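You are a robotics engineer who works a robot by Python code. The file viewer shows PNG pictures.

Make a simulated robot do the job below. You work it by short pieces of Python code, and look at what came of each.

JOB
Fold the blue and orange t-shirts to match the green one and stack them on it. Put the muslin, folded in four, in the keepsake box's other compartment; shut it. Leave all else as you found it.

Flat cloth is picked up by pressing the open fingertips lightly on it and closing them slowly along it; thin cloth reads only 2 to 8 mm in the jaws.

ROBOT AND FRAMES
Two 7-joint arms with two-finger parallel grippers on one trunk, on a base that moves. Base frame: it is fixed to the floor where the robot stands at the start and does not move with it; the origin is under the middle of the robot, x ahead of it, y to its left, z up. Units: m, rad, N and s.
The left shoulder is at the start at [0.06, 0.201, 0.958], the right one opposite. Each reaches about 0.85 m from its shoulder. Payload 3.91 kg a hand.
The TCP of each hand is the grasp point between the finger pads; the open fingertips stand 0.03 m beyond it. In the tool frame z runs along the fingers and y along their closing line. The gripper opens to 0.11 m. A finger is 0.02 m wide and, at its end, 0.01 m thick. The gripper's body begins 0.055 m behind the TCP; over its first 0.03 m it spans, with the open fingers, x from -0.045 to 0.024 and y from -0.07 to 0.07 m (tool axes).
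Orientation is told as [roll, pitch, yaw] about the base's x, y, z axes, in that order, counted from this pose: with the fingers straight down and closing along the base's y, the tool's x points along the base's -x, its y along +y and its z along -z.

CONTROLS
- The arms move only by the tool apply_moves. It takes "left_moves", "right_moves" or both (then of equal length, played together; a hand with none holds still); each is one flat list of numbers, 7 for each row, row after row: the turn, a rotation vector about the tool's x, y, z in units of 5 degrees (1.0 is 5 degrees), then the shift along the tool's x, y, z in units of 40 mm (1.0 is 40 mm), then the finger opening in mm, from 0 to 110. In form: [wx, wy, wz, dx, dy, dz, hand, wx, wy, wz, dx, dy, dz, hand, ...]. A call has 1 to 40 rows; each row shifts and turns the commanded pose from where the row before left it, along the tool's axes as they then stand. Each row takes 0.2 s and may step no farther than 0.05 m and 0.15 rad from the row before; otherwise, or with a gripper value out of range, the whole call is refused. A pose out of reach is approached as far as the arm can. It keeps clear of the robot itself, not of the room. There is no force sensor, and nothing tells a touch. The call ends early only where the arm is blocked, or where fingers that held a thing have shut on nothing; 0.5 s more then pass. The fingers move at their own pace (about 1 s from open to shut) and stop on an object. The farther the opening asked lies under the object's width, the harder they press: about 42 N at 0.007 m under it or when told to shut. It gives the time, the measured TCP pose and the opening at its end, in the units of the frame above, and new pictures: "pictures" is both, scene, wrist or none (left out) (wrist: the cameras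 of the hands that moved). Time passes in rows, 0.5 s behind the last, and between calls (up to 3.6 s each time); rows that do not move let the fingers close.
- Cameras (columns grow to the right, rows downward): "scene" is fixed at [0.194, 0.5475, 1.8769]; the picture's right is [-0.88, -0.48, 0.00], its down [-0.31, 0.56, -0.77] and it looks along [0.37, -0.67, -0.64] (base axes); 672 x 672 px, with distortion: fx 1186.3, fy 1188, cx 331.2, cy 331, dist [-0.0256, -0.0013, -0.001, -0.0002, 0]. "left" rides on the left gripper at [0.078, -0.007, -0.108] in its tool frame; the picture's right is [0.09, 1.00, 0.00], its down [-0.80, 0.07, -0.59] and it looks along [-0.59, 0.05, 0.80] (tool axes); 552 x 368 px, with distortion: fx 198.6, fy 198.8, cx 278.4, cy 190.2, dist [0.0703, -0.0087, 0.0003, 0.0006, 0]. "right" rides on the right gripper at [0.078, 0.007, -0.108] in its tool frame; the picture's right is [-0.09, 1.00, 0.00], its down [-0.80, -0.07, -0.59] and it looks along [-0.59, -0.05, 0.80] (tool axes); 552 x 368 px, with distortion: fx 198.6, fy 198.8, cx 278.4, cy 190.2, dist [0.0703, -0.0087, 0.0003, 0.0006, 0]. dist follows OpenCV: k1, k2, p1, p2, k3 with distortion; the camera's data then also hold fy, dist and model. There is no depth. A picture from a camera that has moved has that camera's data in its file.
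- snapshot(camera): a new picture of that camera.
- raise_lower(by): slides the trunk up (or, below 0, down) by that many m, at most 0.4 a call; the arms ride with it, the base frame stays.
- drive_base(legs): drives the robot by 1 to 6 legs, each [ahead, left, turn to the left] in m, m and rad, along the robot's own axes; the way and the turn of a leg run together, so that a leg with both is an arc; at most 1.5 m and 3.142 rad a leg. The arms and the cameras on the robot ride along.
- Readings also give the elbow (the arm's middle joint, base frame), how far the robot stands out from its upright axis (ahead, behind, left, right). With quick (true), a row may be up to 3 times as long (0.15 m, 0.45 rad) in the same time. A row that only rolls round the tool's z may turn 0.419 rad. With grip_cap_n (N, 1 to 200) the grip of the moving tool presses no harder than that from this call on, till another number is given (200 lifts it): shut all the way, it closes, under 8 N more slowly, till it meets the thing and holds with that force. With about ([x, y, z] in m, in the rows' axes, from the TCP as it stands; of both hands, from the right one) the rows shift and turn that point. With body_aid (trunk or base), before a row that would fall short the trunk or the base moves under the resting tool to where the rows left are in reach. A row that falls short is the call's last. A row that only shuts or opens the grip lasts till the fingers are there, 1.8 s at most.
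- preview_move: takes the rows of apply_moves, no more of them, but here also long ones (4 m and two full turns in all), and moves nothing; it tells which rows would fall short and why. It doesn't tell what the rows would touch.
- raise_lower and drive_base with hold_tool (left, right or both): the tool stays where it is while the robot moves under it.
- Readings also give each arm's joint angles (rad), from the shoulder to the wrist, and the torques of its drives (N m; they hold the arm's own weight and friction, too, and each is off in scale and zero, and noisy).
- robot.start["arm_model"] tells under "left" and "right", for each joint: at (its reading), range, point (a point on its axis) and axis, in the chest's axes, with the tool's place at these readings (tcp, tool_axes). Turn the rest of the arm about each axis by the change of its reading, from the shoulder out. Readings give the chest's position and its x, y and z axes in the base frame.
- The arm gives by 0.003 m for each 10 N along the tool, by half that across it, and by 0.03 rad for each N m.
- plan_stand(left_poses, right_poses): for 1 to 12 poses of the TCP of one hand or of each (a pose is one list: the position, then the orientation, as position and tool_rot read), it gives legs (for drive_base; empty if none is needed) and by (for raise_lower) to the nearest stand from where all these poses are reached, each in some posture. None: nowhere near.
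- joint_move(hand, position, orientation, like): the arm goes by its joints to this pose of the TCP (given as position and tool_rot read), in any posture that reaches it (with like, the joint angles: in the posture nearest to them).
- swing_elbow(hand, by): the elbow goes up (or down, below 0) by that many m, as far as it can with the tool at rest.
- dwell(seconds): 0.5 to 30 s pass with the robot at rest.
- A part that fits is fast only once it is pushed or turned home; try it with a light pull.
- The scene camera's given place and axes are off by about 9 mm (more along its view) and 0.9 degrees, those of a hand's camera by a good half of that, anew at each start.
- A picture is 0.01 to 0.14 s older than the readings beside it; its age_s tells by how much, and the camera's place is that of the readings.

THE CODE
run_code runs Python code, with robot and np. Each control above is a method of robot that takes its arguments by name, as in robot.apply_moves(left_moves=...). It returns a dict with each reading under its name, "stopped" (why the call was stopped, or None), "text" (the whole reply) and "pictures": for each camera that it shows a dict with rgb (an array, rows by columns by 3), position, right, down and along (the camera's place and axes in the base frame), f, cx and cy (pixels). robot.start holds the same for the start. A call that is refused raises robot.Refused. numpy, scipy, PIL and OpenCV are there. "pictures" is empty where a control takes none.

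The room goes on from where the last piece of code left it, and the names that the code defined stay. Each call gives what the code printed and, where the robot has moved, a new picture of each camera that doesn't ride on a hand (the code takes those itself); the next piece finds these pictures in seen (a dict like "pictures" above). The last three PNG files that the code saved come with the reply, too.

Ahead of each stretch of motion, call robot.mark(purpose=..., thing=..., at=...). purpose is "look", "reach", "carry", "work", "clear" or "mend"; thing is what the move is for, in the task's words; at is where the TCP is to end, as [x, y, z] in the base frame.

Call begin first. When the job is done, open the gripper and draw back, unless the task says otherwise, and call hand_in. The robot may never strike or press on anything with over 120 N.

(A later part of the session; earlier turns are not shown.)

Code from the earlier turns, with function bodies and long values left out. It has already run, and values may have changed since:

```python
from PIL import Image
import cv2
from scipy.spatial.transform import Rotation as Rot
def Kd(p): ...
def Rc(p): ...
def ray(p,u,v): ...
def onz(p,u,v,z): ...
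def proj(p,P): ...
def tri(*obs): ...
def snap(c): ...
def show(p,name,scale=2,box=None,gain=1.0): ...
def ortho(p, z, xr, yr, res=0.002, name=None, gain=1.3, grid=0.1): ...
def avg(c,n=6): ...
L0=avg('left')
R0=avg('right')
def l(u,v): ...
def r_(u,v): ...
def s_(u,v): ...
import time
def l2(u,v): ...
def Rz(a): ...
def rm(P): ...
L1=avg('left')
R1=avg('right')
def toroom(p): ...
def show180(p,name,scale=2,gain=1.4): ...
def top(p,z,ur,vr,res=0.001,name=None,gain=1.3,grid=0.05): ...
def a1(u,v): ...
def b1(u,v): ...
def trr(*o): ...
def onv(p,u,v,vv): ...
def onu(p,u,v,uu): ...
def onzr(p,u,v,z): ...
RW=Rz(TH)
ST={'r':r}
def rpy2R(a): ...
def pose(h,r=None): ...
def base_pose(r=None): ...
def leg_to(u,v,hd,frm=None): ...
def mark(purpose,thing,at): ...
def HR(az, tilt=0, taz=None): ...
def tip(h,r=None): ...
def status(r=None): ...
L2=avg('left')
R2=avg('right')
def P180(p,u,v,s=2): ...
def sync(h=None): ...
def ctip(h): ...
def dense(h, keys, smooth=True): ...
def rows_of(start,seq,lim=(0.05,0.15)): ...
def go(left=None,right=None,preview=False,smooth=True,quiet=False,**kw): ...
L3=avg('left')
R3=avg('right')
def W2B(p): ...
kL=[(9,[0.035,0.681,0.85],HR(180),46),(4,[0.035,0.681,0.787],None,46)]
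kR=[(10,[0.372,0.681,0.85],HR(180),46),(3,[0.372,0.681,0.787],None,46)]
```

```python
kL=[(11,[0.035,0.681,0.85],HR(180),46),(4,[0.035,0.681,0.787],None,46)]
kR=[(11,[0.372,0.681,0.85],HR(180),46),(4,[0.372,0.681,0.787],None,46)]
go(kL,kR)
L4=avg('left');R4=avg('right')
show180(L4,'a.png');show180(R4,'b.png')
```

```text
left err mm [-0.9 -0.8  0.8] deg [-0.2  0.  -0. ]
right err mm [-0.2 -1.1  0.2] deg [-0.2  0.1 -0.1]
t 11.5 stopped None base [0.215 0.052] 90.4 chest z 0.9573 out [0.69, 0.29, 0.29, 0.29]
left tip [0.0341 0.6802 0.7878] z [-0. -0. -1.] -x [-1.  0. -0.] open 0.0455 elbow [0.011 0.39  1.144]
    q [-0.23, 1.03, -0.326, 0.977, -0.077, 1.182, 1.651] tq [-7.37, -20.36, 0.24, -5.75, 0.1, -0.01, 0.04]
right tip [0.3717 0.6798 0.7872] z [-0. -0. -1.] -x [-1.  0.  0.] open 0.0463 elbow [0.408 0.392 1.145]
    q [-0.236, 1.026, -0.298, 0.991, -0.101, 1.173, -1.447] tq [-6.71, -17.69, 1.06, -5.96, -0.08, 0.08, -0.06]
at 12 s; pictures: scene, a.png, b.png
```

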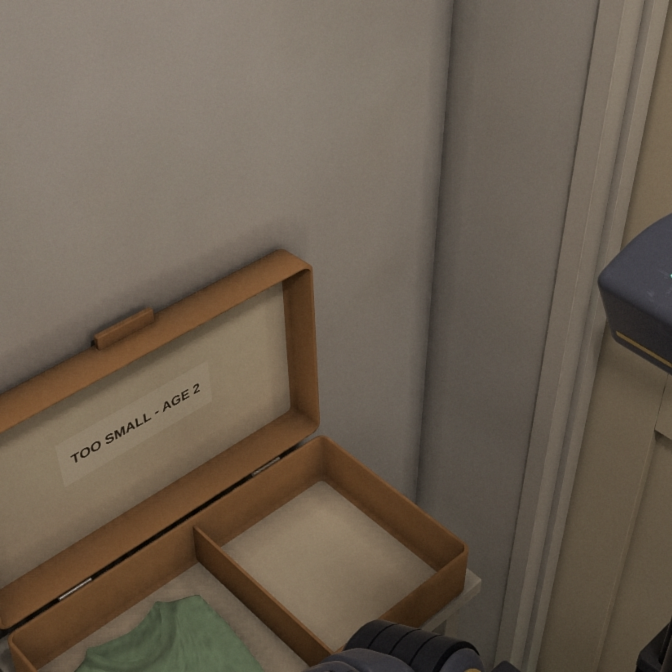

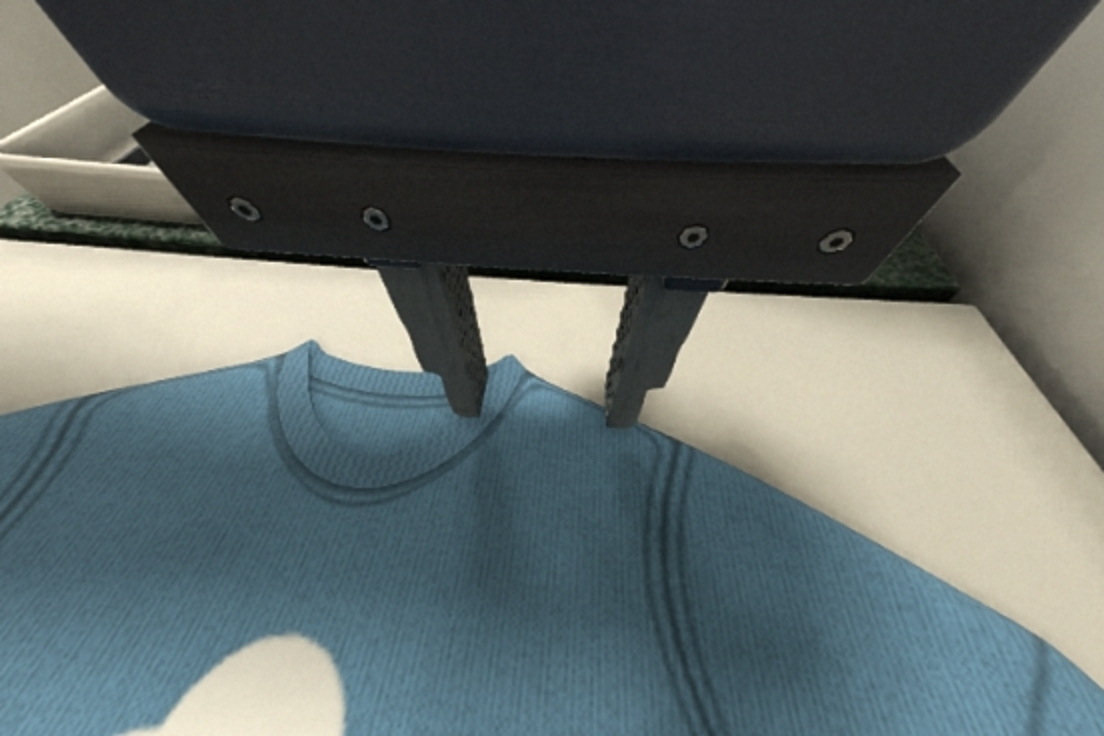

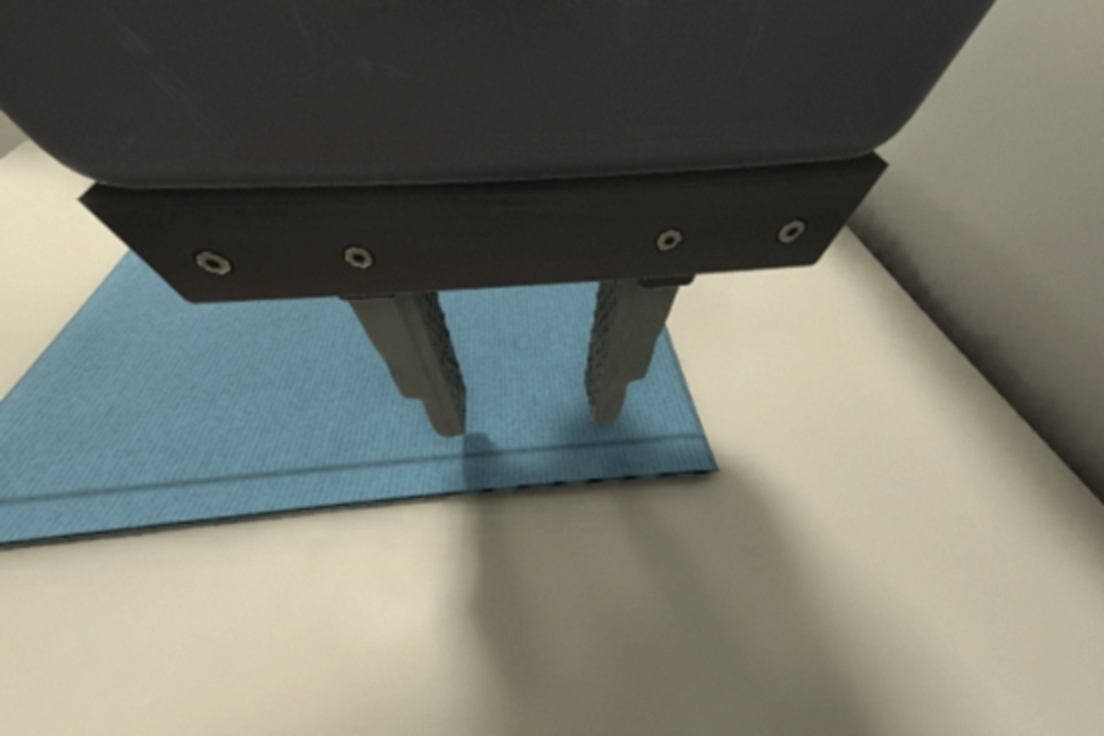

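```python
from scipy.optimize import least_squares
VIEWS={'L0':L0,'L1':L1,'L2':L2,'L3':L3,'L4':L4,'R0':R0,'R1':R1,'R2':R2,'R3':R3,'R4':R4}
def o180(n,u,v): return (n,)+P180(None,u,v)[1:]
def oo(n,t): return (n,t[1],t[2])
F={
'ctf':[o180('L4',513,354),o180('L3',577,424),o180('L2',496,422),o180('L1',421,435)],
'ctn':[o180('L4',312,340),o180('L3',498,476),o180('L2',482,494),o180('L1',439,506)],
'hf':[o180('R4',718,470),o180('R2',393,368),o180('L1',630,312),oo('L0',l2(676,648))],
'hn':[oo('L0',l2(320,494)),o180('L1',738,460),o180('R1',328,453),o180('L2',829,628),o180('R2',339,639)],
'an':[oo('L0',l2(607,35)),o180('L1',590,528),o180('R1',66,588),o180('L2',610,600),o180('R2',42,684)],
'af':[oo('L0',l2(1050,300)),o180('L1',508,351),o180('R1',73,364),o180('L3',765,500),o180('L2',608,376),o180('R2',208,378)],
'sf':[o180('L3',803,493),o180('L2',620,358),o180('L1',510,331),o180('R1',85,340),oo('L0',l2(1068,357))],
'tbl':[o180('L4',975,306),o180('L2',485,305),o180('R2',72,310)],
'tbr':[o180('L2',1047,342),o180('R2',686,281)],
'mbl':[o180('R3',280,541),o180('L3',1018,252)],
'mbr':[o180('R3',543,539),oo('L0',l2(1033,995))],
'hR':[oo('L0',l(510,782)),oo('R0',r_(258,622))],
'rFR':[oo('L0',l(303,382)),oo('R0',r_(268,207))],
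'sFR':[oo('L0',l(352,322)),oo('R0',r_(197,148))],
}
# drops by colour
def drops(n):
    p=VIEWS[n]; out=[]
    for vv in [0.579,0.603,0.627]:
        uv=proj(p,RW@np.array([0.182,vv,0.773]))[0]; 
        if not(5<uv[0]<546 and 5<uv[1]<362): return []
        g=cv2.GaussianBlur(p['rgb'][...,:2].astype(np.float32).sum(-1),(0,0),0.8)
        u0,v0=int(round(uv[0])),int(round(uv[1])); w=g[v0-3:v0+4,u0-3:u0+4]; j,i=np.unravel_index(w.argmin(),w.shape); u0+=i-3;v0+=j-3
        w=g[v0-3:v0+4,u0-3:u0+4]; w=np.clip(np.percentile(w,60)-w,0,None); yy,xx=np.mgrid[-3:4,-3:4]
        out.append((n,u0+(w*xx).sum()/w.sum(),v0+(w*yy).sum()/w.sum()))
    return out
for n in ['L0','L1','L2','L3','R1','R2']:
    for i,o in enumerate(drops(n)): F.setdefault('d%d'%i,[]).append(o)
def corr(p,x):
    q=dict(p);R=Rc(p);q['position']=np.array(p['position'])+R@x[:3];R2=R@Rot.from_rotvec(x[3:]).as_matrix()
    q['right'],q['down'],q['along']=R2.T;return q
names=list(F);flat=['ctf','ctn','hf','hn','an','af','sf','d0','d1','d2']
X0=np.array([tri(*[(VIEWS[n],u,v) for n,u,v in F[k]])[0] for k in names])
def res(x):
    cl,cr,z=x[:6],x[6:12],x[12];X=x[13:].reshape(-1,3);V={n:corr(p,cl if n[0]=='L' else cr) for n,p in VIEWS.items()}
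    e=[cl[:3]/0.003,cl[3:]/0.006,cr[:3]/0.003,cr[3:]/0.006]
    for k,P in zip(names,X):
        for n,u,v in F[k]: e.append((proj(V[n],P)[0]-[u,v])/0.6)
        if k in flat: e.append([(P[2]-z)/0.0005])
    return np.concatenate(e)
s=least_squares(res,np.r_[np.zeros(12),0.773,X0.ravel()],loss='soft_l1',x_scale=0.003)
print((s.x[:12]*1000).round(1),s.x[12],np.sqrt(np.mean(res(s.x)**2)))
C=np.linalg.inv(s.jac.T@s.jac);print((np.sqrt(np.diag(C))[:13]*1000).round(1))
for k,P in zip(names,s.x[13:].reshape(-1,3)): print(k,(RW.T@P).round(4))
CAL={'left':s.x[:6].copy(),'right':s.x[6:12].copy()}
for h,p in [('left',L4),('right',R4)]:
    t,R=pose(h);o=ST['r'][h+'_opening']/2
    pts=[RW@(t+R@np.array([a,b*o,0.03])) for a in (0.01,-0.01) for b in (1,-1)]
    for q in (p,corr(p,CAL[h])):
        uv=proj(q,pts);print(h,((np.array([551,367])-uv+.5)*2-.5).round(0).tolist())
```

```text
[  3.3  -0.7   3.3   0.7  -9.4  -0.2  -1.8   2.1   0.7  -0.1 -14.2   0.6] 0.7638220197549718 0.6910571218200847
[1.2 1.6 1.1 2.6 2.4 1.6 1.7 1.9 1.8 2.9 3.4 2.2 1.5]
ctf [-0.0037  0.6591  0.764 ]
ctn [-0.0042  0.558   0.7636]
hf [0.3944 0.7537 0.7639]
hn [0.3915 0.4565 0.7639]
an [0.1622 0.4561 0.7638]
af [0.1644 0.7589 0.7636]
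sf [0.1798 0.7961 0.764 ]
tbl [-0.0591  0.8965  0.7602]
tbr [0.8507 0.8884 0.7654]
mbl [0.137  0.7918 1.0322]
mbr [0.4285 0.7857 1.0298]
hR [ 0.7952 -0.0448  0.8387]
rFR [ 0.5493 -0.1281  0.8359]
sFR [ 0.5445 -0.1552  0.7605]
d0 [0.1848 0.5839 0.7638]
d1 [0.1841 0.6083 0.7637]
d2 [0.1854 0.6319 0.764 ]
left [[485.0, 419.0], [604.0, 429.0], [494.0, 376.0], [604.0, 384.0]]
left [[489.0, 419.0], [611.0, 428.0], [497.0, 374.0], [610.0, 383.0]]
right [[487.0, 430.0], [608.0, 421.0], [487.0, 385.0], [599.0, 377.0]]
right [[476.0, 437.0], [598.0, 426.0], [476.0, 391.0], [589.0, 382.0]]
at 12 s; pictures: none, as the robot has not moved
```

```python
def toolcam(h):
    # nominal camera in tool frame, from the start readings
    p={'left':L0,'right':R0}[h]; R=rpy2R(robot.start[h+'_tool_rot']); t=np.array(robot.start[h+'_position'])
    q=dict(p);q['position']=R.T@(np.array(p['position'])-t)
    for k in ['right','down','along']: q[k]=R.T@np.array(p[k])
    return q
TC={h:toolcam(h) for h in ['left','right']}
print({h:(TC[h]['position'].round(4),TC[h]['along'].round(3)) for h in TC})
SCR={'left':[(244,208),(375,218),(693,237),(835,241)],'right':[(212,262),(358,257),(669,240),(791,231)]}
TIPS={'left':[((483,416),(607,426),0.0455)],'right':[((464,434),(593,420),0.0463)]}
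def un(u,v): return np.array(P180(None,u,v)[1:])
def res2(x):
    e=[res(x[:-6])]; sx,y1,y2,sz,tx,tz=x[-6:]
    for h,c in [('left',x[:6]),('right',x[6:12])]:
        q=corr(TC[h],c)
        for (u,v),y in zip(SCR[h],[y1,y2,-y2,-y1]): e.append((proj(q,[sx,y,sz])[0]-un(u,v))/0.6)
        for a,b,o in TIPS[h]:
            e.append((proj(q,[[tx,o/2,tz],[tx,-o/2,tz]]).mean(0)-(un(*a)+un(*b))/2)/0.7)
    e.append([(tx-0.009)/0.002,(tz-0.03)/0.001,(sx-0.024)/0.002])
    return np.concatenate(e)
s2=least_squares(res2,np.r_[s.x,0.024,0.04,0.02,-0.065,0.009,0.03],loss='soft_l1',x_scale=0.003)
print((s2.x[:12]*1000).round(1),s2.x[12],s2.x[-6:].round(4),np.sqrt(np.mean(res2(s2.x)**2)),res2(s2.x)[-23:].round(1))
C=np.linalg.inv(s2.jac.T@s2.jac);print((np.sqrt(np.diag(C))[:13]*1000).round(1))
for k,P in zip(names,s2.x[13:-6].reshape(-1,3)): print(k,(RW.T@P).round(4))
CAL={'left':s2.x[:6].copy(),'right':s2.x[6:12].copy()}
def cam(h,n=4): return corr(avg(h,n),CAL[h])
```

```text
{'left': (array([ 0.0774, -0.0071, -0.1076]), array([-0.594,  0.053,  0.803])), 'right': (array([ 0.0773,  0.0067, -0.1086]), array([-0.592, -0.052,  0.804]))}
[ 0.8 -1.1  2.8 -1.5 -6.5  1.5 -5.9  1.   2.  -2.3 -9.4  2.9] 0.7635792887430204 [ 0.0254  0.0436  0.024  -0.0673  0.0078  0.0299] 0.7144623877396142 [-0.4  0.3  0.   0.1  0.2  0.4 -0.4 -0.7  1.4  0.1 -0.5 -0.5  0.4 -0.
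  0.2  0.2 -0.5  0.3  0.5 -0.2 -0.6 -0.1  0.7]
[0.4 1.3 1.  2.  1.6 1.3 0.2 1.2 1.  2.2 1.7 1.6 1.3]
ctf [-0.0038  0.6608  0.7638]
ctn [-0.0045  0.5592  0.7634]
hf [0.3951 0.7559 0.7636]
hn [0.3928 0.4571 0.7635]
an [0.163  0.4566 0.7635]
af [0.1645 0.7604 0.7634]
sf [0.18   0.7977 0.7639]
tbl [-0.0589  0.8979  0.7606]
tbr [0.8524 0.8902 0.7629]
mbl [0.1382 0.7928 1.0323]
mbr [0.4297 0.7891 1.0296]
hR [ 0.7971 -0.0458  0.8373]
rFR [ 0.5506 -0.1296  0.8337]
sFR [ 0.5459 -0.1564  0.7581]
d0 [0.1854 0.5847 0.7635]
d1 [0.1845 0.6092 0.7634]
d2 [0.1859 0.6329 0.7638]
at 12 s; pictures: none, as the robot has not moved
```

```python
mark('reach','blue t-shirt',[0.035,0.687,0.79])
go([(2,[0.036,0.688,0.770],None,None),(2,[0.036,0.688,0.7605],None,None)],[(2,[0.377,0.688,0.770],None,None),(2,[0.377,0.688,0.7605],None,None)])
a=cam('left');b=cam('right')
show180(a,'a.png');show180(b,'b.png')
```

```text
left err mm [-1.1 -0.9  2.1] deg [-0.2  0.  -0. ]
right err mm [ 0.1 -0.7  2.1] deg [-0.1  0.1 -0.1]
t 12.8 stopped None base [0.215 0.052] 90.4 chest z 0.9574 out [0.7, 0.29, 0.29, 0.29]
left tip [0.0349 0.687  0.7626] z [-0. -0. -1.] -x [-1.  0. -0.] open 0.0455 elbow [0.013 0.401 1.127]
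    q [-0.209, 1.087, -0.323, 0.944, -0.072, 1.152, 1.648] tq [-7.27, -19.22, 0.34, -5.49, 0.15, 0.02, 0.03]
right tip [0.377  0.6872 0.7626] z [-0. -0. -1.] -x [-1.  0.  0.] open 0.0463 elbow [0.409 0.403 1.128]
    q [-0.204, 1.079, -0.29, 0.96, -0.101, 1.145, -1.459] tq [-6.35, -16.32, 0.81, -5.25, -0.21, -0.07, -0.03]
at 13 s; pictures: scene, a.png, b.png
```

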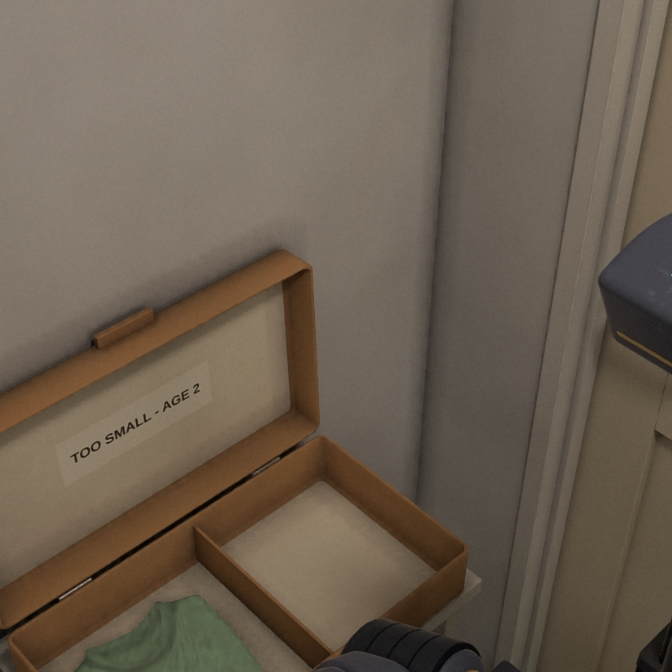

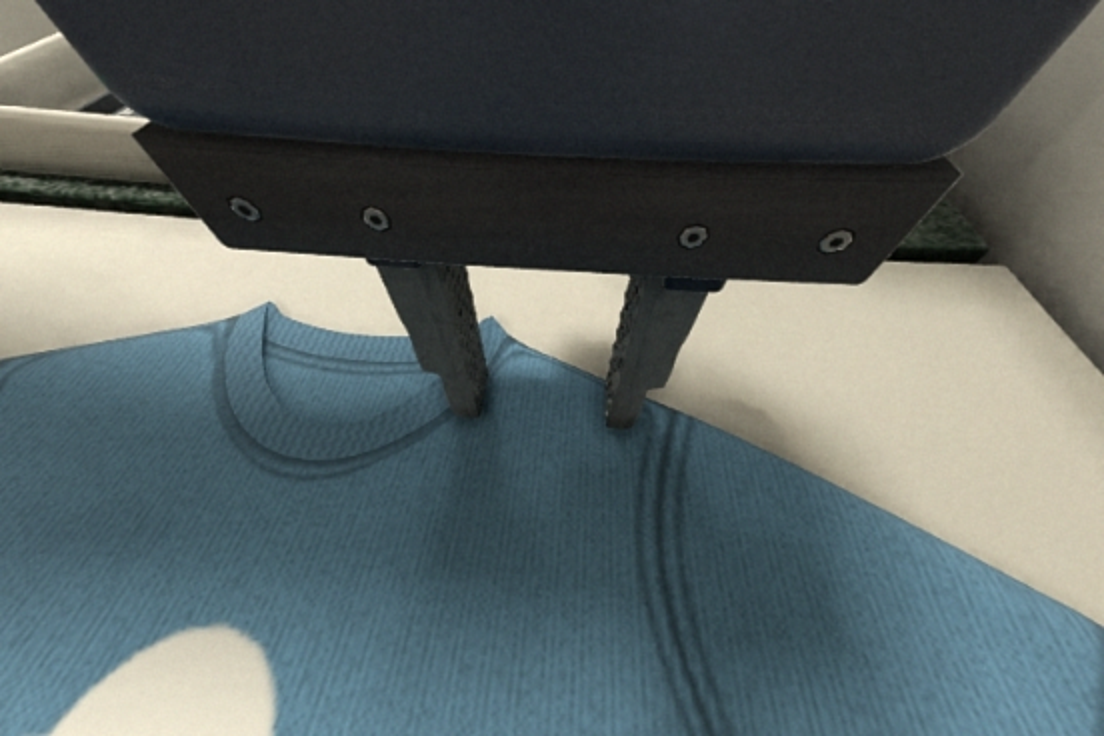

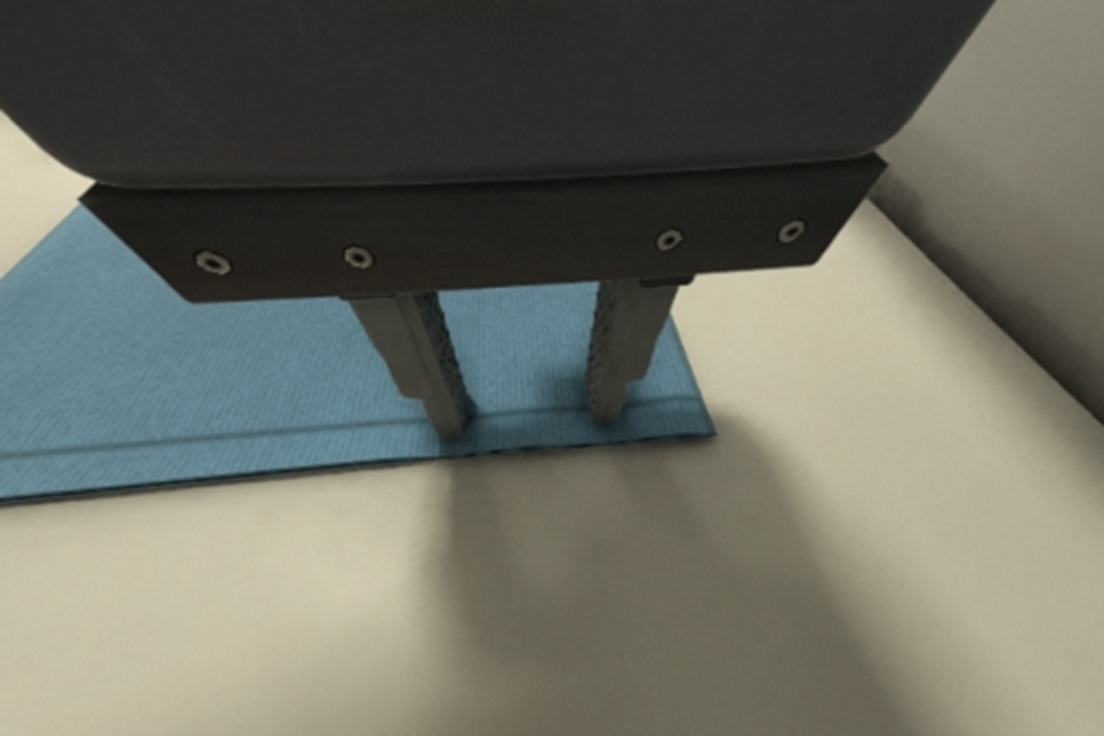

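```python
mark('work','blue t-shirt',[0.036,0.688,0.79])
go([(1,[0.036,0.688,0.7592],None,None),(8,None,None,6),(1,None,None,0),(2,None,None,0)],[(1,[0.377,0.688,0.7592],None,None),(8,None,None,6),(1,None,None,0),(2,None,None,0)])
a=cam('left');b=cam('right')
show180(a,'a.png');show180(b,'b.png')
```

```text
left err mm [-0.7 -1.5  3.3] deg [ 0.2 -0.  -0.1]
right err mm [-0.4 -0.6  3.3] deg [ 0.   0.  -0.1]
t 17.7 stopped None base [0.215 0.052] 90.4 chest z 0.9574 out [0.69, 0.29, 0.29, 0.29]
left tip [0.0353 0.6866 0.7625] z [ 0.  0. -1.] -x [-1.  0. -0.] open 0.0036 elbow [0.013 0.4   1.128]
    q [-0.213, 1.084, -0.323, 0.956, -0.072, 1.14, 1.648] tq [-6.75, -18.31, 0.16, -4.41, 0.13, -0.09, 0.06]
right tip [0.3766 0.6874 0.7625] z [ 0.  0. -1.] -x [-1.  0. -0.] open 0.0038 elbow [0.409 0.403 1.128]
    q [-0.206, 1.079, -0.291, 0.96, -0.103, 1.141, -1.456] tq [-6.28, -15.26, 1.12, -3.62, -0.08, -0.02, -0.04]
at 18 s; pictures: scene, a.png, b.png
```

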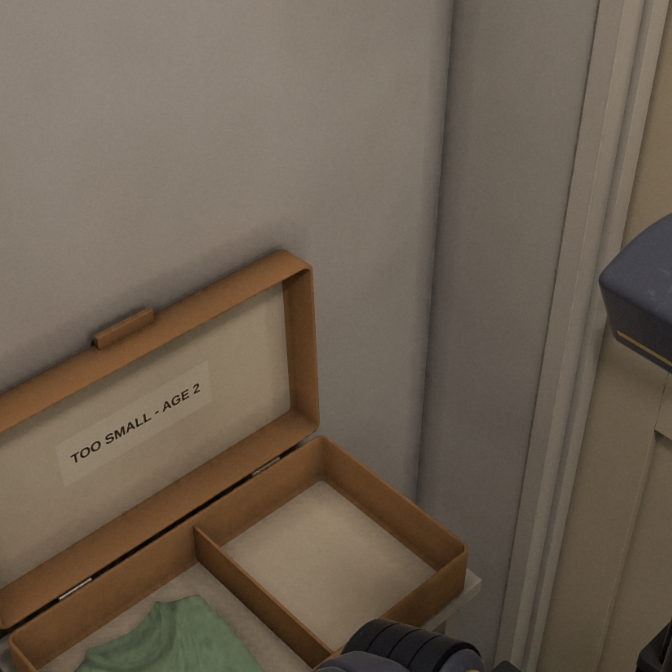

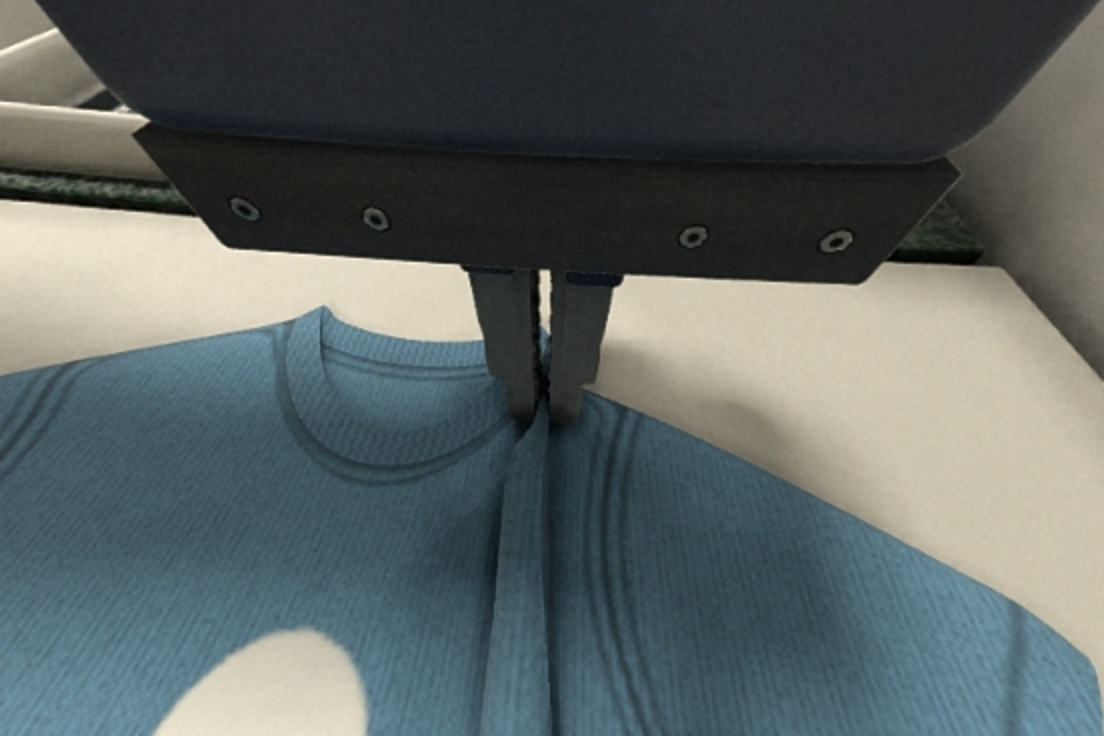

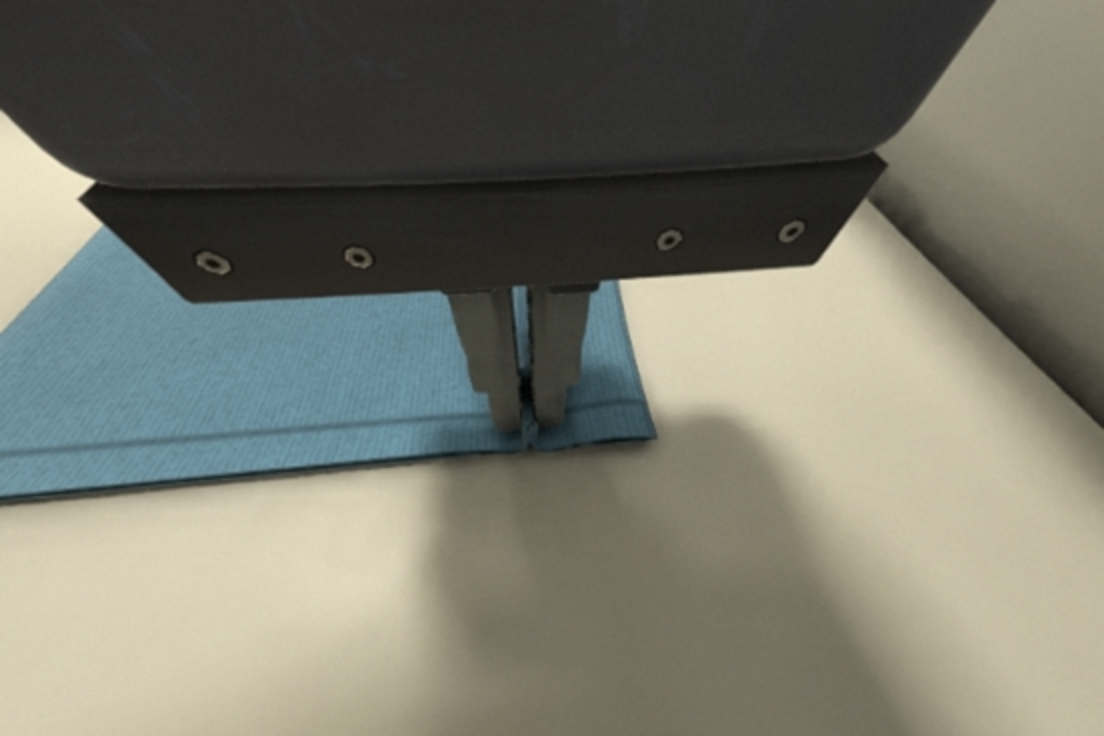

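```python
mark('work','blue t-shirt',[0.085,0.705,1.11])
t0=time.time()
go([(3,[0.040,0.686,0.81],HR(180,3,90),0),(10,[0.086,0.715,1.085],HR(180,20,90),0)],[(3,[0.382,0.686,0.81],HR(180,3,90),0),(10,[0.428,0.715,1.085],HR(180,20,90),0)])
print(time.time()-t0)
a=cam('left');b=cam('right')
show180(a,'a.png');show180(b,'b.png')
```

```text
left err mm [-0.9 -1.4  1.7] deg [-0.2 -0.1 -0. ]
right err mm [ 0.  -1.2  0.9] deg [-0.2  0.  -0. ]
t 20.8 stopped None base [0.215 0.052] 90.4 chest z 0.9567 out [0.69, 0.29, 0.29, 0.32]
left tip [0.0852 0.7135 1.0867] z [ 0.    0.34 -0.94] -x [-1.  0. -0.] open 0.0036 elbow [0.038 0.342 1.199]
    q [-0.442, 0.871, -0.368, 0.442, -0.122, 1.587, 1.721] tq [-6.21, -18.19, 0.12, -6.58, 0.03, -0.38, 0.01]
right tip [0.428  0.7138 1.0859] z [ 0.    0.34 -0.94] -x [-1.  0.  0.] open 0.0038 elbow [0.433 0.335 1.209]
    q [-0.284, 0.761, -0.304, 0.525, -0.155, 1.548, -1.552] tq [-5.82, -15.38, 1.15, -6.07, -0.16, -0.58, -0.08]
90.44595909118652
at 21 s; pictures: scene, a.png, b.png
```

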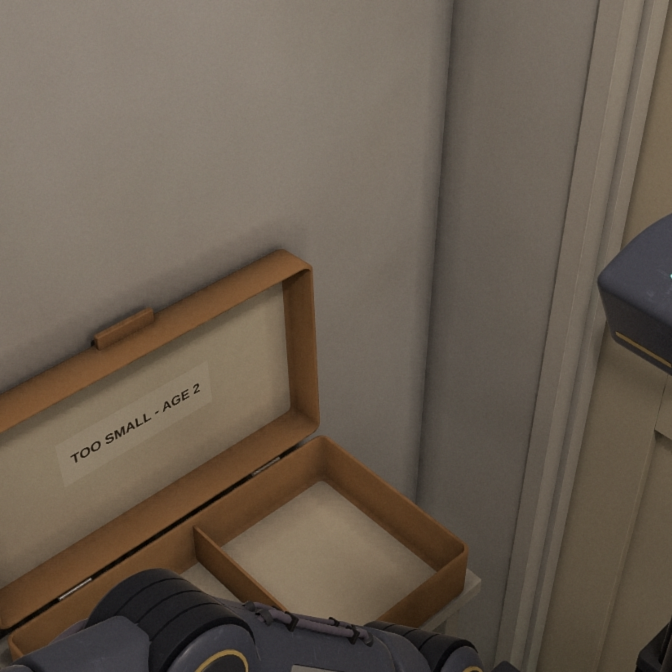

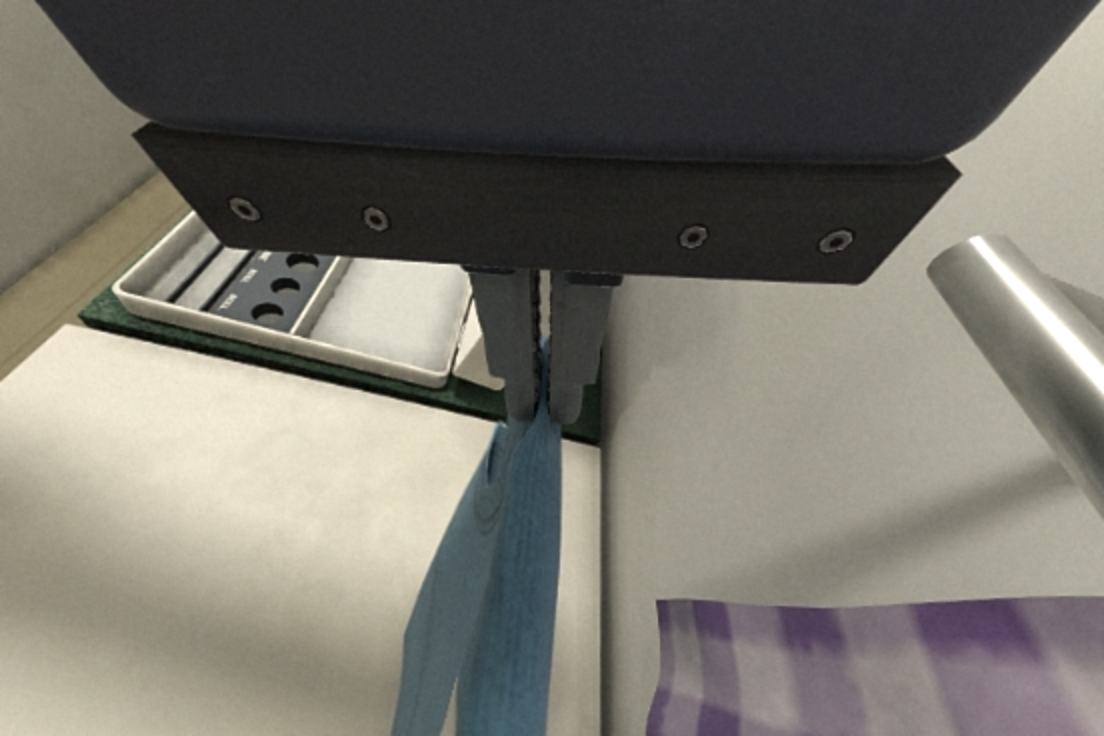

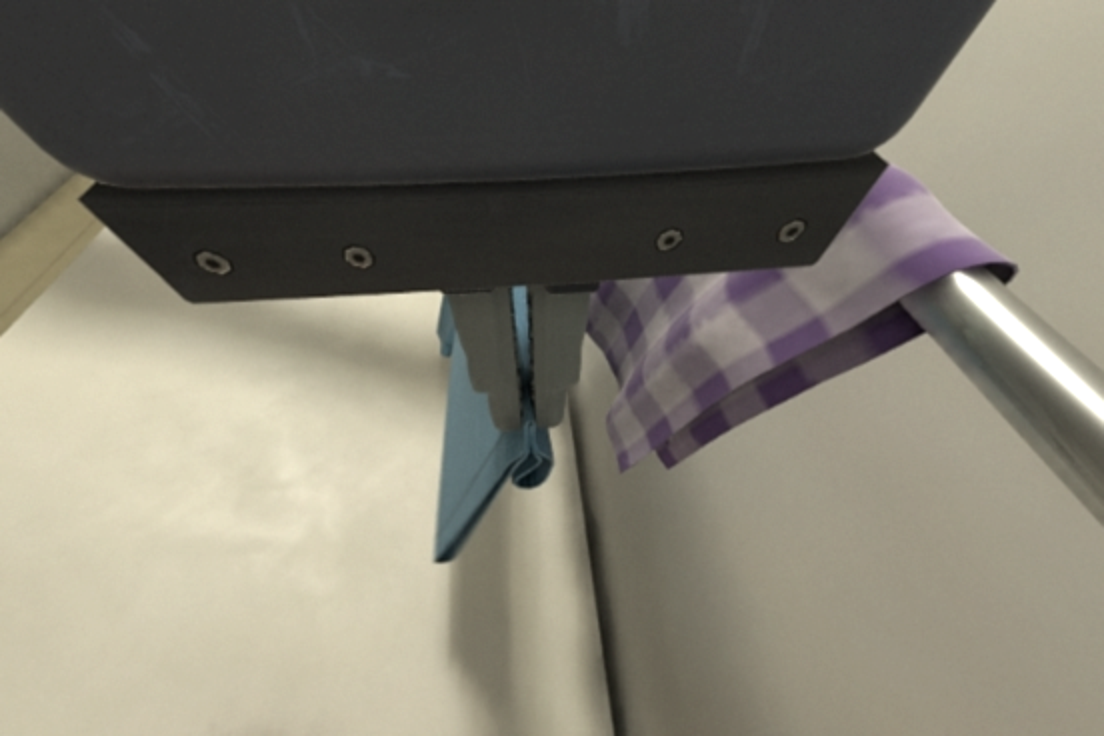

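```python
def zoom(p,name,box,scale=8,gain=1.5):
    q=dict(p);q['rgb']=p['rgb'][::-1,::-1].copy();show(q,name,scale,tuple(int(x/2) for x in box),gain)
b=cam('right',8)
zoom(b,'a.png',(400,280,640,580),8,1.8)
zoom(a,'b.png',(360,300,640,736),5,1.8)
print(onu(*P180(b,440,560),0.445),onu(*P180(b,528,487),0.445),onu(*P180(b,528,425),0.445))
```

```text
[0.445 0.71  0.902] [0.445 0.726 1.046] [0.445 0.707 1.103]
at 22 s; pictures: a.png, b.png
```

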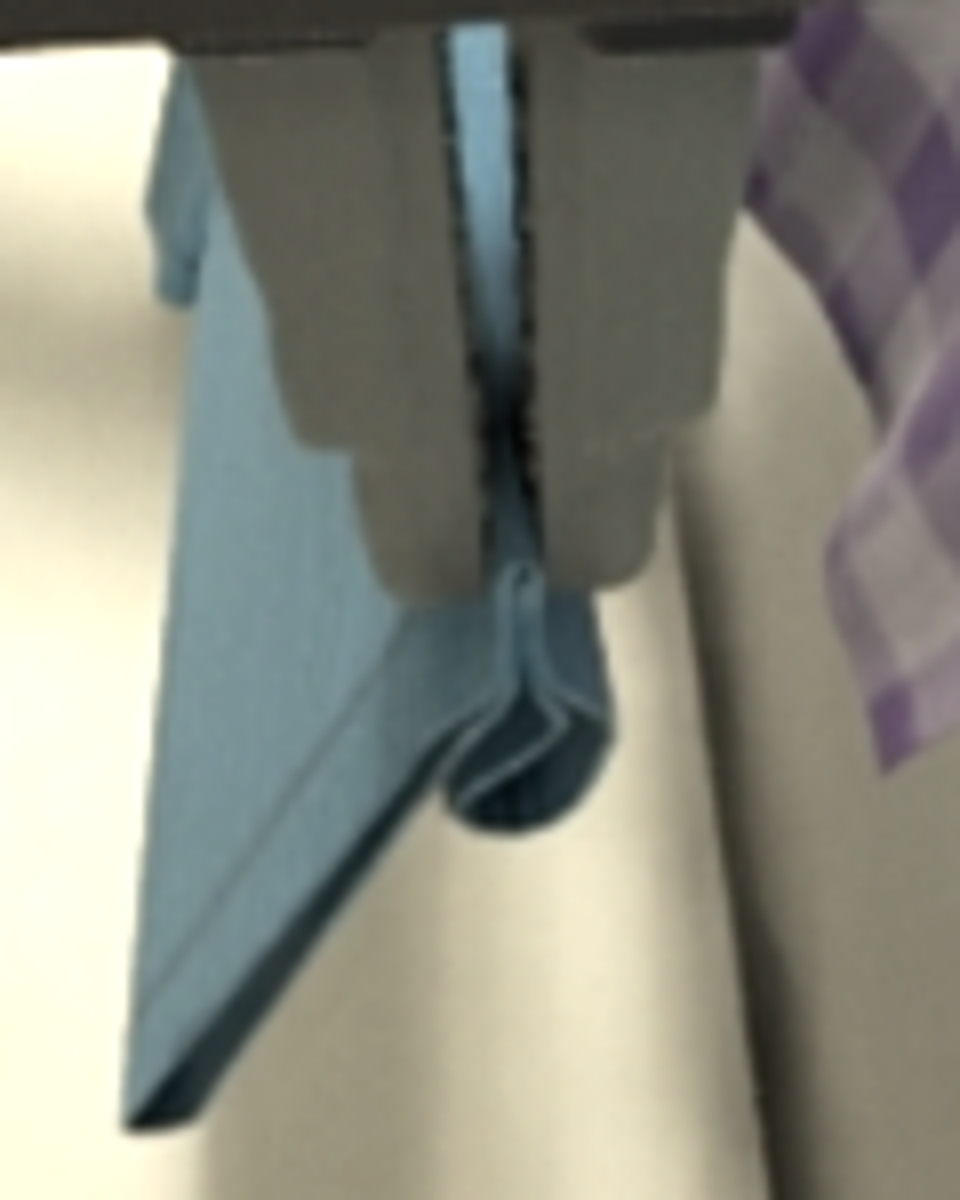

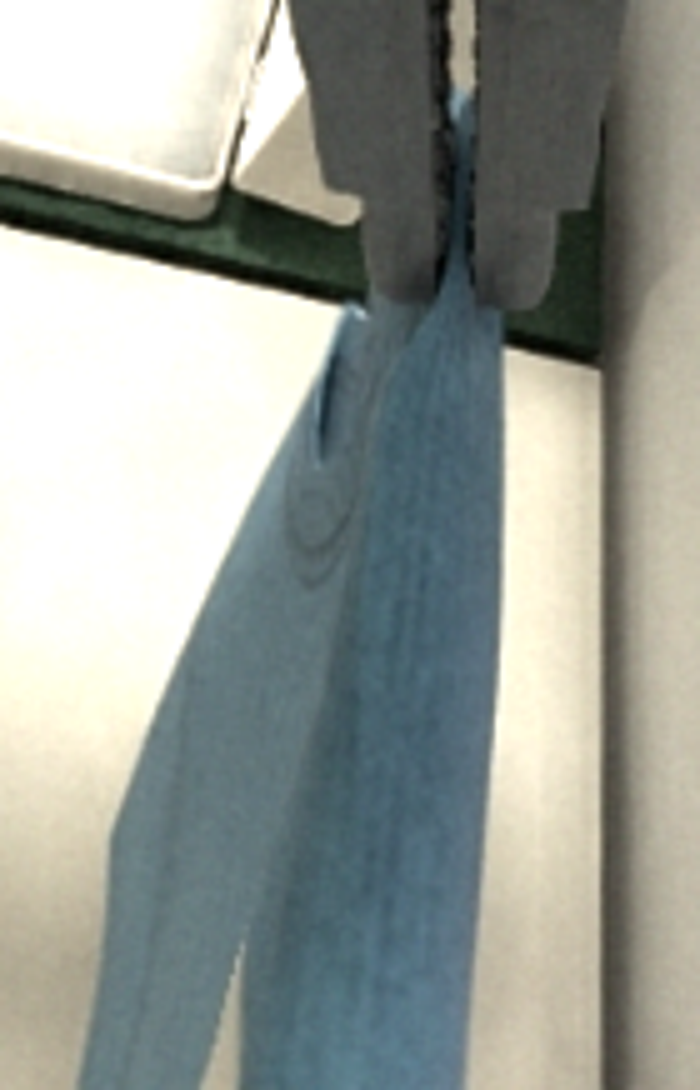

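```python
def both(keys,uL,uR):
    return ([(n,[uL,v,z],R,o) for n,v,z,R,o in keys],[(n,[uR,v,z],R,o) for n,v,z,R,o in keys])
T20=HR(180,20,90)
k=[(2,0.700,1.060,T20,0),(3,0.630,1.010,T20,0),(6,0.505,0.890,T20,0),(5,0.412,0.795,HR(180,24,90),0),(2,0.395,0.776,HR(180,25,90),0)]
r=go(*both(k,0.086,0.428),preview=True)
if 'every row' in r['text']:
    mark('work','blue t-shirt',[0.086,0.385,0.80])
    go(*both(k,0.086,0.428))
    a=cam('left');b=cam('right')
    show180(a,'a.png');show180(b,'b.png')
```

```text
every row is in reach
left err mm [-0.5 -1.2  1.2] deg [ 0.1  0.1 -0.1]
right err mm [-0.4 -1.7  0.7] deg [-0.1 -0.1  0.1]
t 26.0 stopped None base [0.215 0.052] 90.4 chest z 0.9577 out [0.36, 0.29, 0.29, 0.32]
left tip [0.0855 0.3939 0.7772] z [-0.    0.42 -0.91] -x [-1.  0.  0.] open 0.0036 elbow [0.106 0.17  1.276]
    q [-1.276, 0.665, -0.981, 2.513, -0.744, -0.072, 2.717] tq [-1.87, -7.4, -1.05, -2.72, 0.16, -0.11, 0.02]
right tip [0.4277 0.3933 0.7767] z [ 0.    0.42 -0.91] -x [-1. -0. -0.] open 0.0038 elbow [0.346 0.2   1.277]
    q [-1.089, 0.611, -1.297, 2.567, -1.176, -0.29, -0.421] tq [-3.05, -4.53, -0.68, -2.4, 0.08, -0.26, -0.08]
at 26 s; pictures: scene, a.png, b.png
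```

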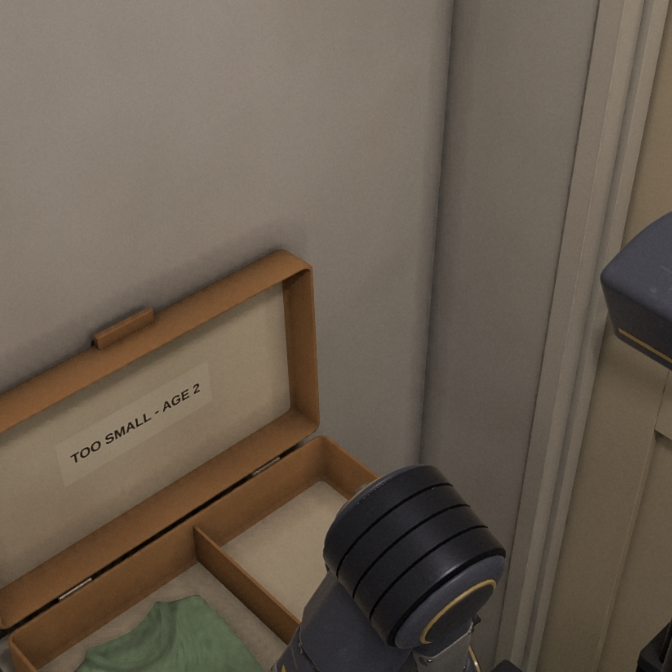

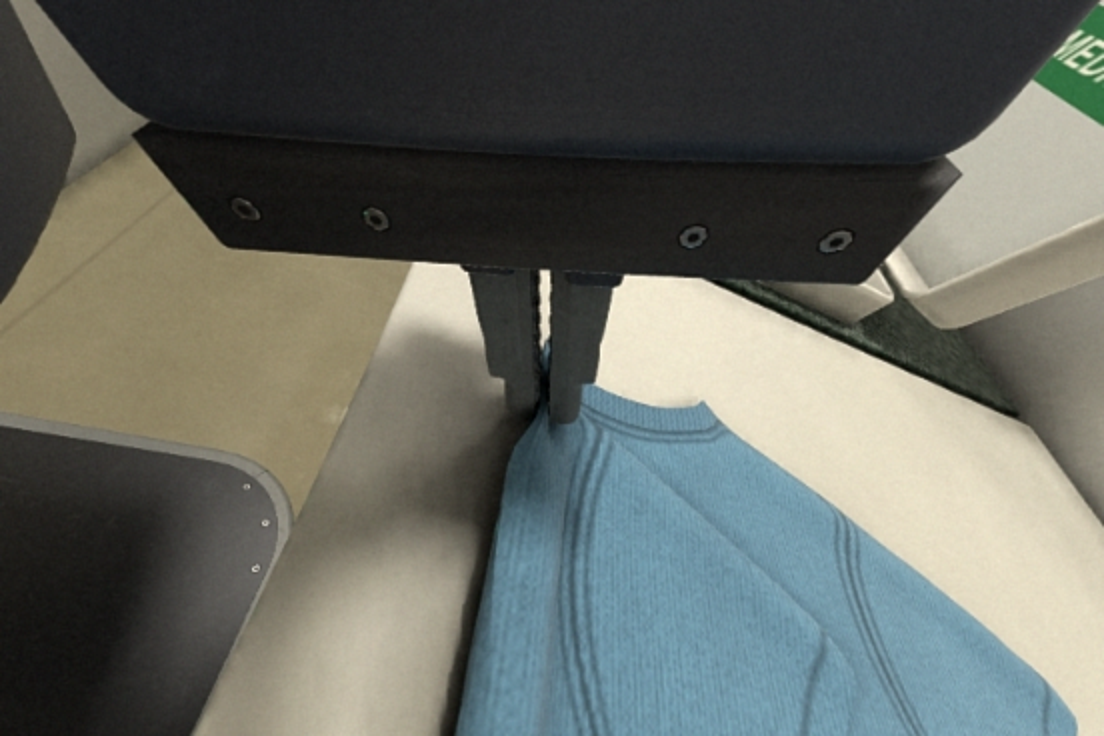

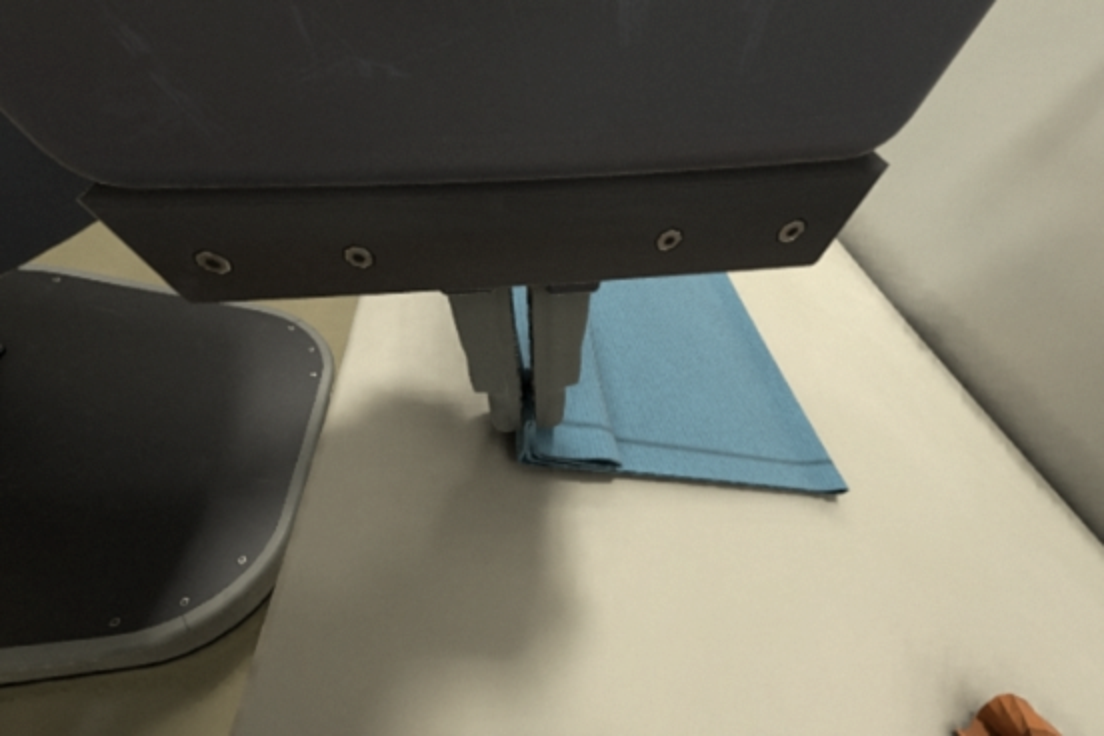

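```python
mark('clear','blue t-shirt',[0.13,0.56,0.99])
kL=[(3,[0.086,0.393,0.777],None,38),(3,[0.086,0.392,0.83],HR(180,18,90),46),(7,[0.13,0.56,0.96],HR(180),46)]
kR=[(3,[0.428,0.393,0.777],None,38),(3,[0.428,0.392,0.83],HR(180,18,90),46),(7,[0.43,0.53,0.96],HR(180),46)]
go(kL,kR)
a=cam('left');b=cam('right')
ZT=0.7605
def top2(ps,z,ur,vr,res,name,gain=1.3,grid=0.05):
    ims=[top(p,z,ur,vr,res,None,gain,grid) for p in ps]
    Image.fromarray(np.concatenate(ims,1)).save(name)
top2([a,b],0.766,(0.0,0.52),(0.3,0.78),0.0007,'a.png')
```

```text
left err mm [-0.1 -1.4  1. ] deg [-0.3  0.2 -0.1]
right err mm [-0.3 -1.7  1.4] deg [ 0.1 -0.  -0. ]
t 30.5 stopped None base [0.215 0.052] 90.4 chest z 0.9573 out [0.57, 0.29, 0.3, 0.32]
left tip [0.1298 0.5585 0.961 ] z [-0. -0. -1.] -x [-1.  0.  0.] open 0.0465 elbow [0.046 0.262 1.256]
    q [-0.73, 0.656, -0.531, 1.274, -0.024, 1.384, 1.847] tq [-5.4, -13.84, -0.16, -5.91, 0.01, -0.09, 0.08]
right tip [0.4297 0.5283 0.9614] z [ 0.  0. -1.] -x [-1.  0. -0.] open 0.0458 elbow [0.458 0.224 1.273]
    q [-0.527, 0.396, -0.513, 1.485, -0.166, 1.325, -1.478] tq [-4.66, -8.83, 1.41, -5.46, -0.19, -0.13, 0.0]
at 30 s; pictures: scene, a.png
```

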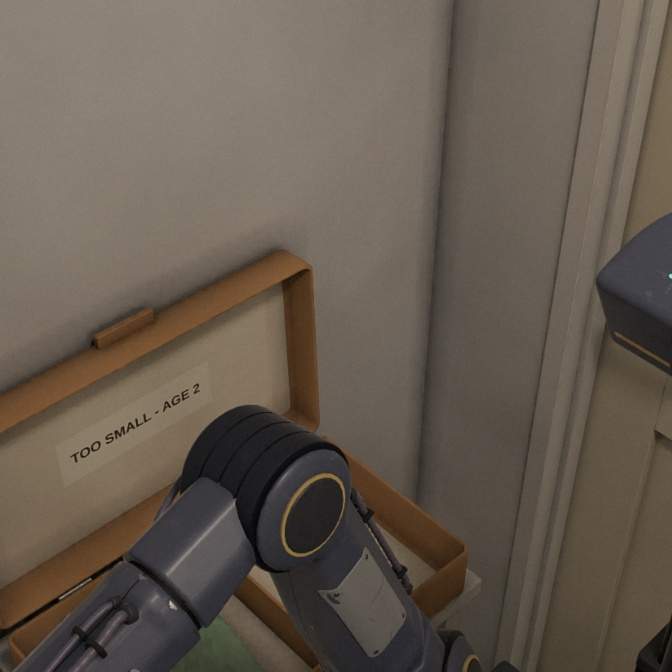

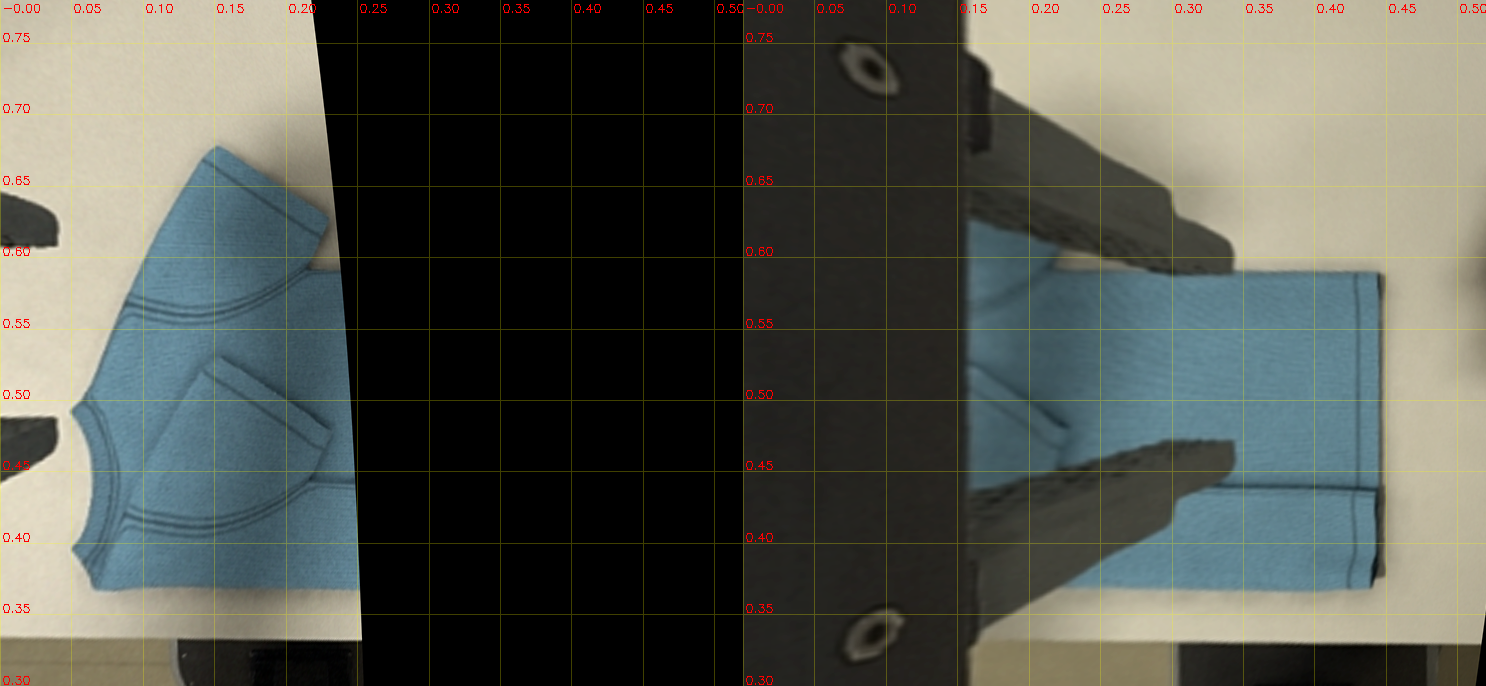

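```python
def pinch_keys(c,R,o,zc,inner=None,n=6):
    # close slowly; with inner (unit xy toward the finger that stays), the hand follows so that this finger rests
    c=np.array([c[0],c[1],zc]); d=np.zeros(3) if inner is None else np.array([inner[0],inner[1],0])*(o-4)/2000
    return [(1,c,R,o-(o-6)/n),(n-1,c+d*(n-1)/n,R,6),(1,c+d,R,0),(2,c+d,R,0)]
R180=HR(180)
cL=[0.166,0.649];cR=[0.430,0.571]
mark('reach','blue t-shirt',[cL[0],cL[1],0.79])
go([(7,[*cL,0.785],R180,32),(3,[*cL,0.7592],R180,32)]+pinch_keys(cL,R180,32,0.7592,(0,-1)),[(7,[*cR,0.785],R180,32),(3,[*cR,0.7592],R180,32)]+pinch_keys(cR,R180,32,0.7592,(0,-1)))
a=cam('left');b=cam('right')
show180(a,'a.png');show180(b,'b.png')
```

```text
left err mm [-0.7  0.2  3.2] deg [ 0.3 -0.1 -0.1]
right err mm [-0.   0.5  3.2] deg [ 0.3 -0.2  0.1]
t 35.4 stopped None base [0.215 0.052] 90.4 chest z 0.9574 out [0.64, 0.29, 0.3, 0.32]
left tip [0.1654 0.6354 0.7624] z [ 0.  0. -1.] -x [-1.  0. -0.] open 0.0022 elbow [0.1   0.369 1.153]
    q [-0.529, 1.103, -0.454, 1.138, 0.077, 1.047, 1.812] tq [-5.6, -15.61, -0.37, -3.42, 0.15, 0.36, 0.07]
right tip [0.43   0.5576 0.7624] z [ 0.    0.01 -1.  ] -x [-1. -0. -0.] open 0.0023 elbow [0.436 0.329 1.215]
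    q [-0.288, 0.738, -0.429, 1.632, -0.096, 0.801, -1.536] tq [-4.55, -10.34, 0.84, -2.41, -0.07, 0.38, -0.04]
at 36 s; pictures: scene, a.png, b.png
```

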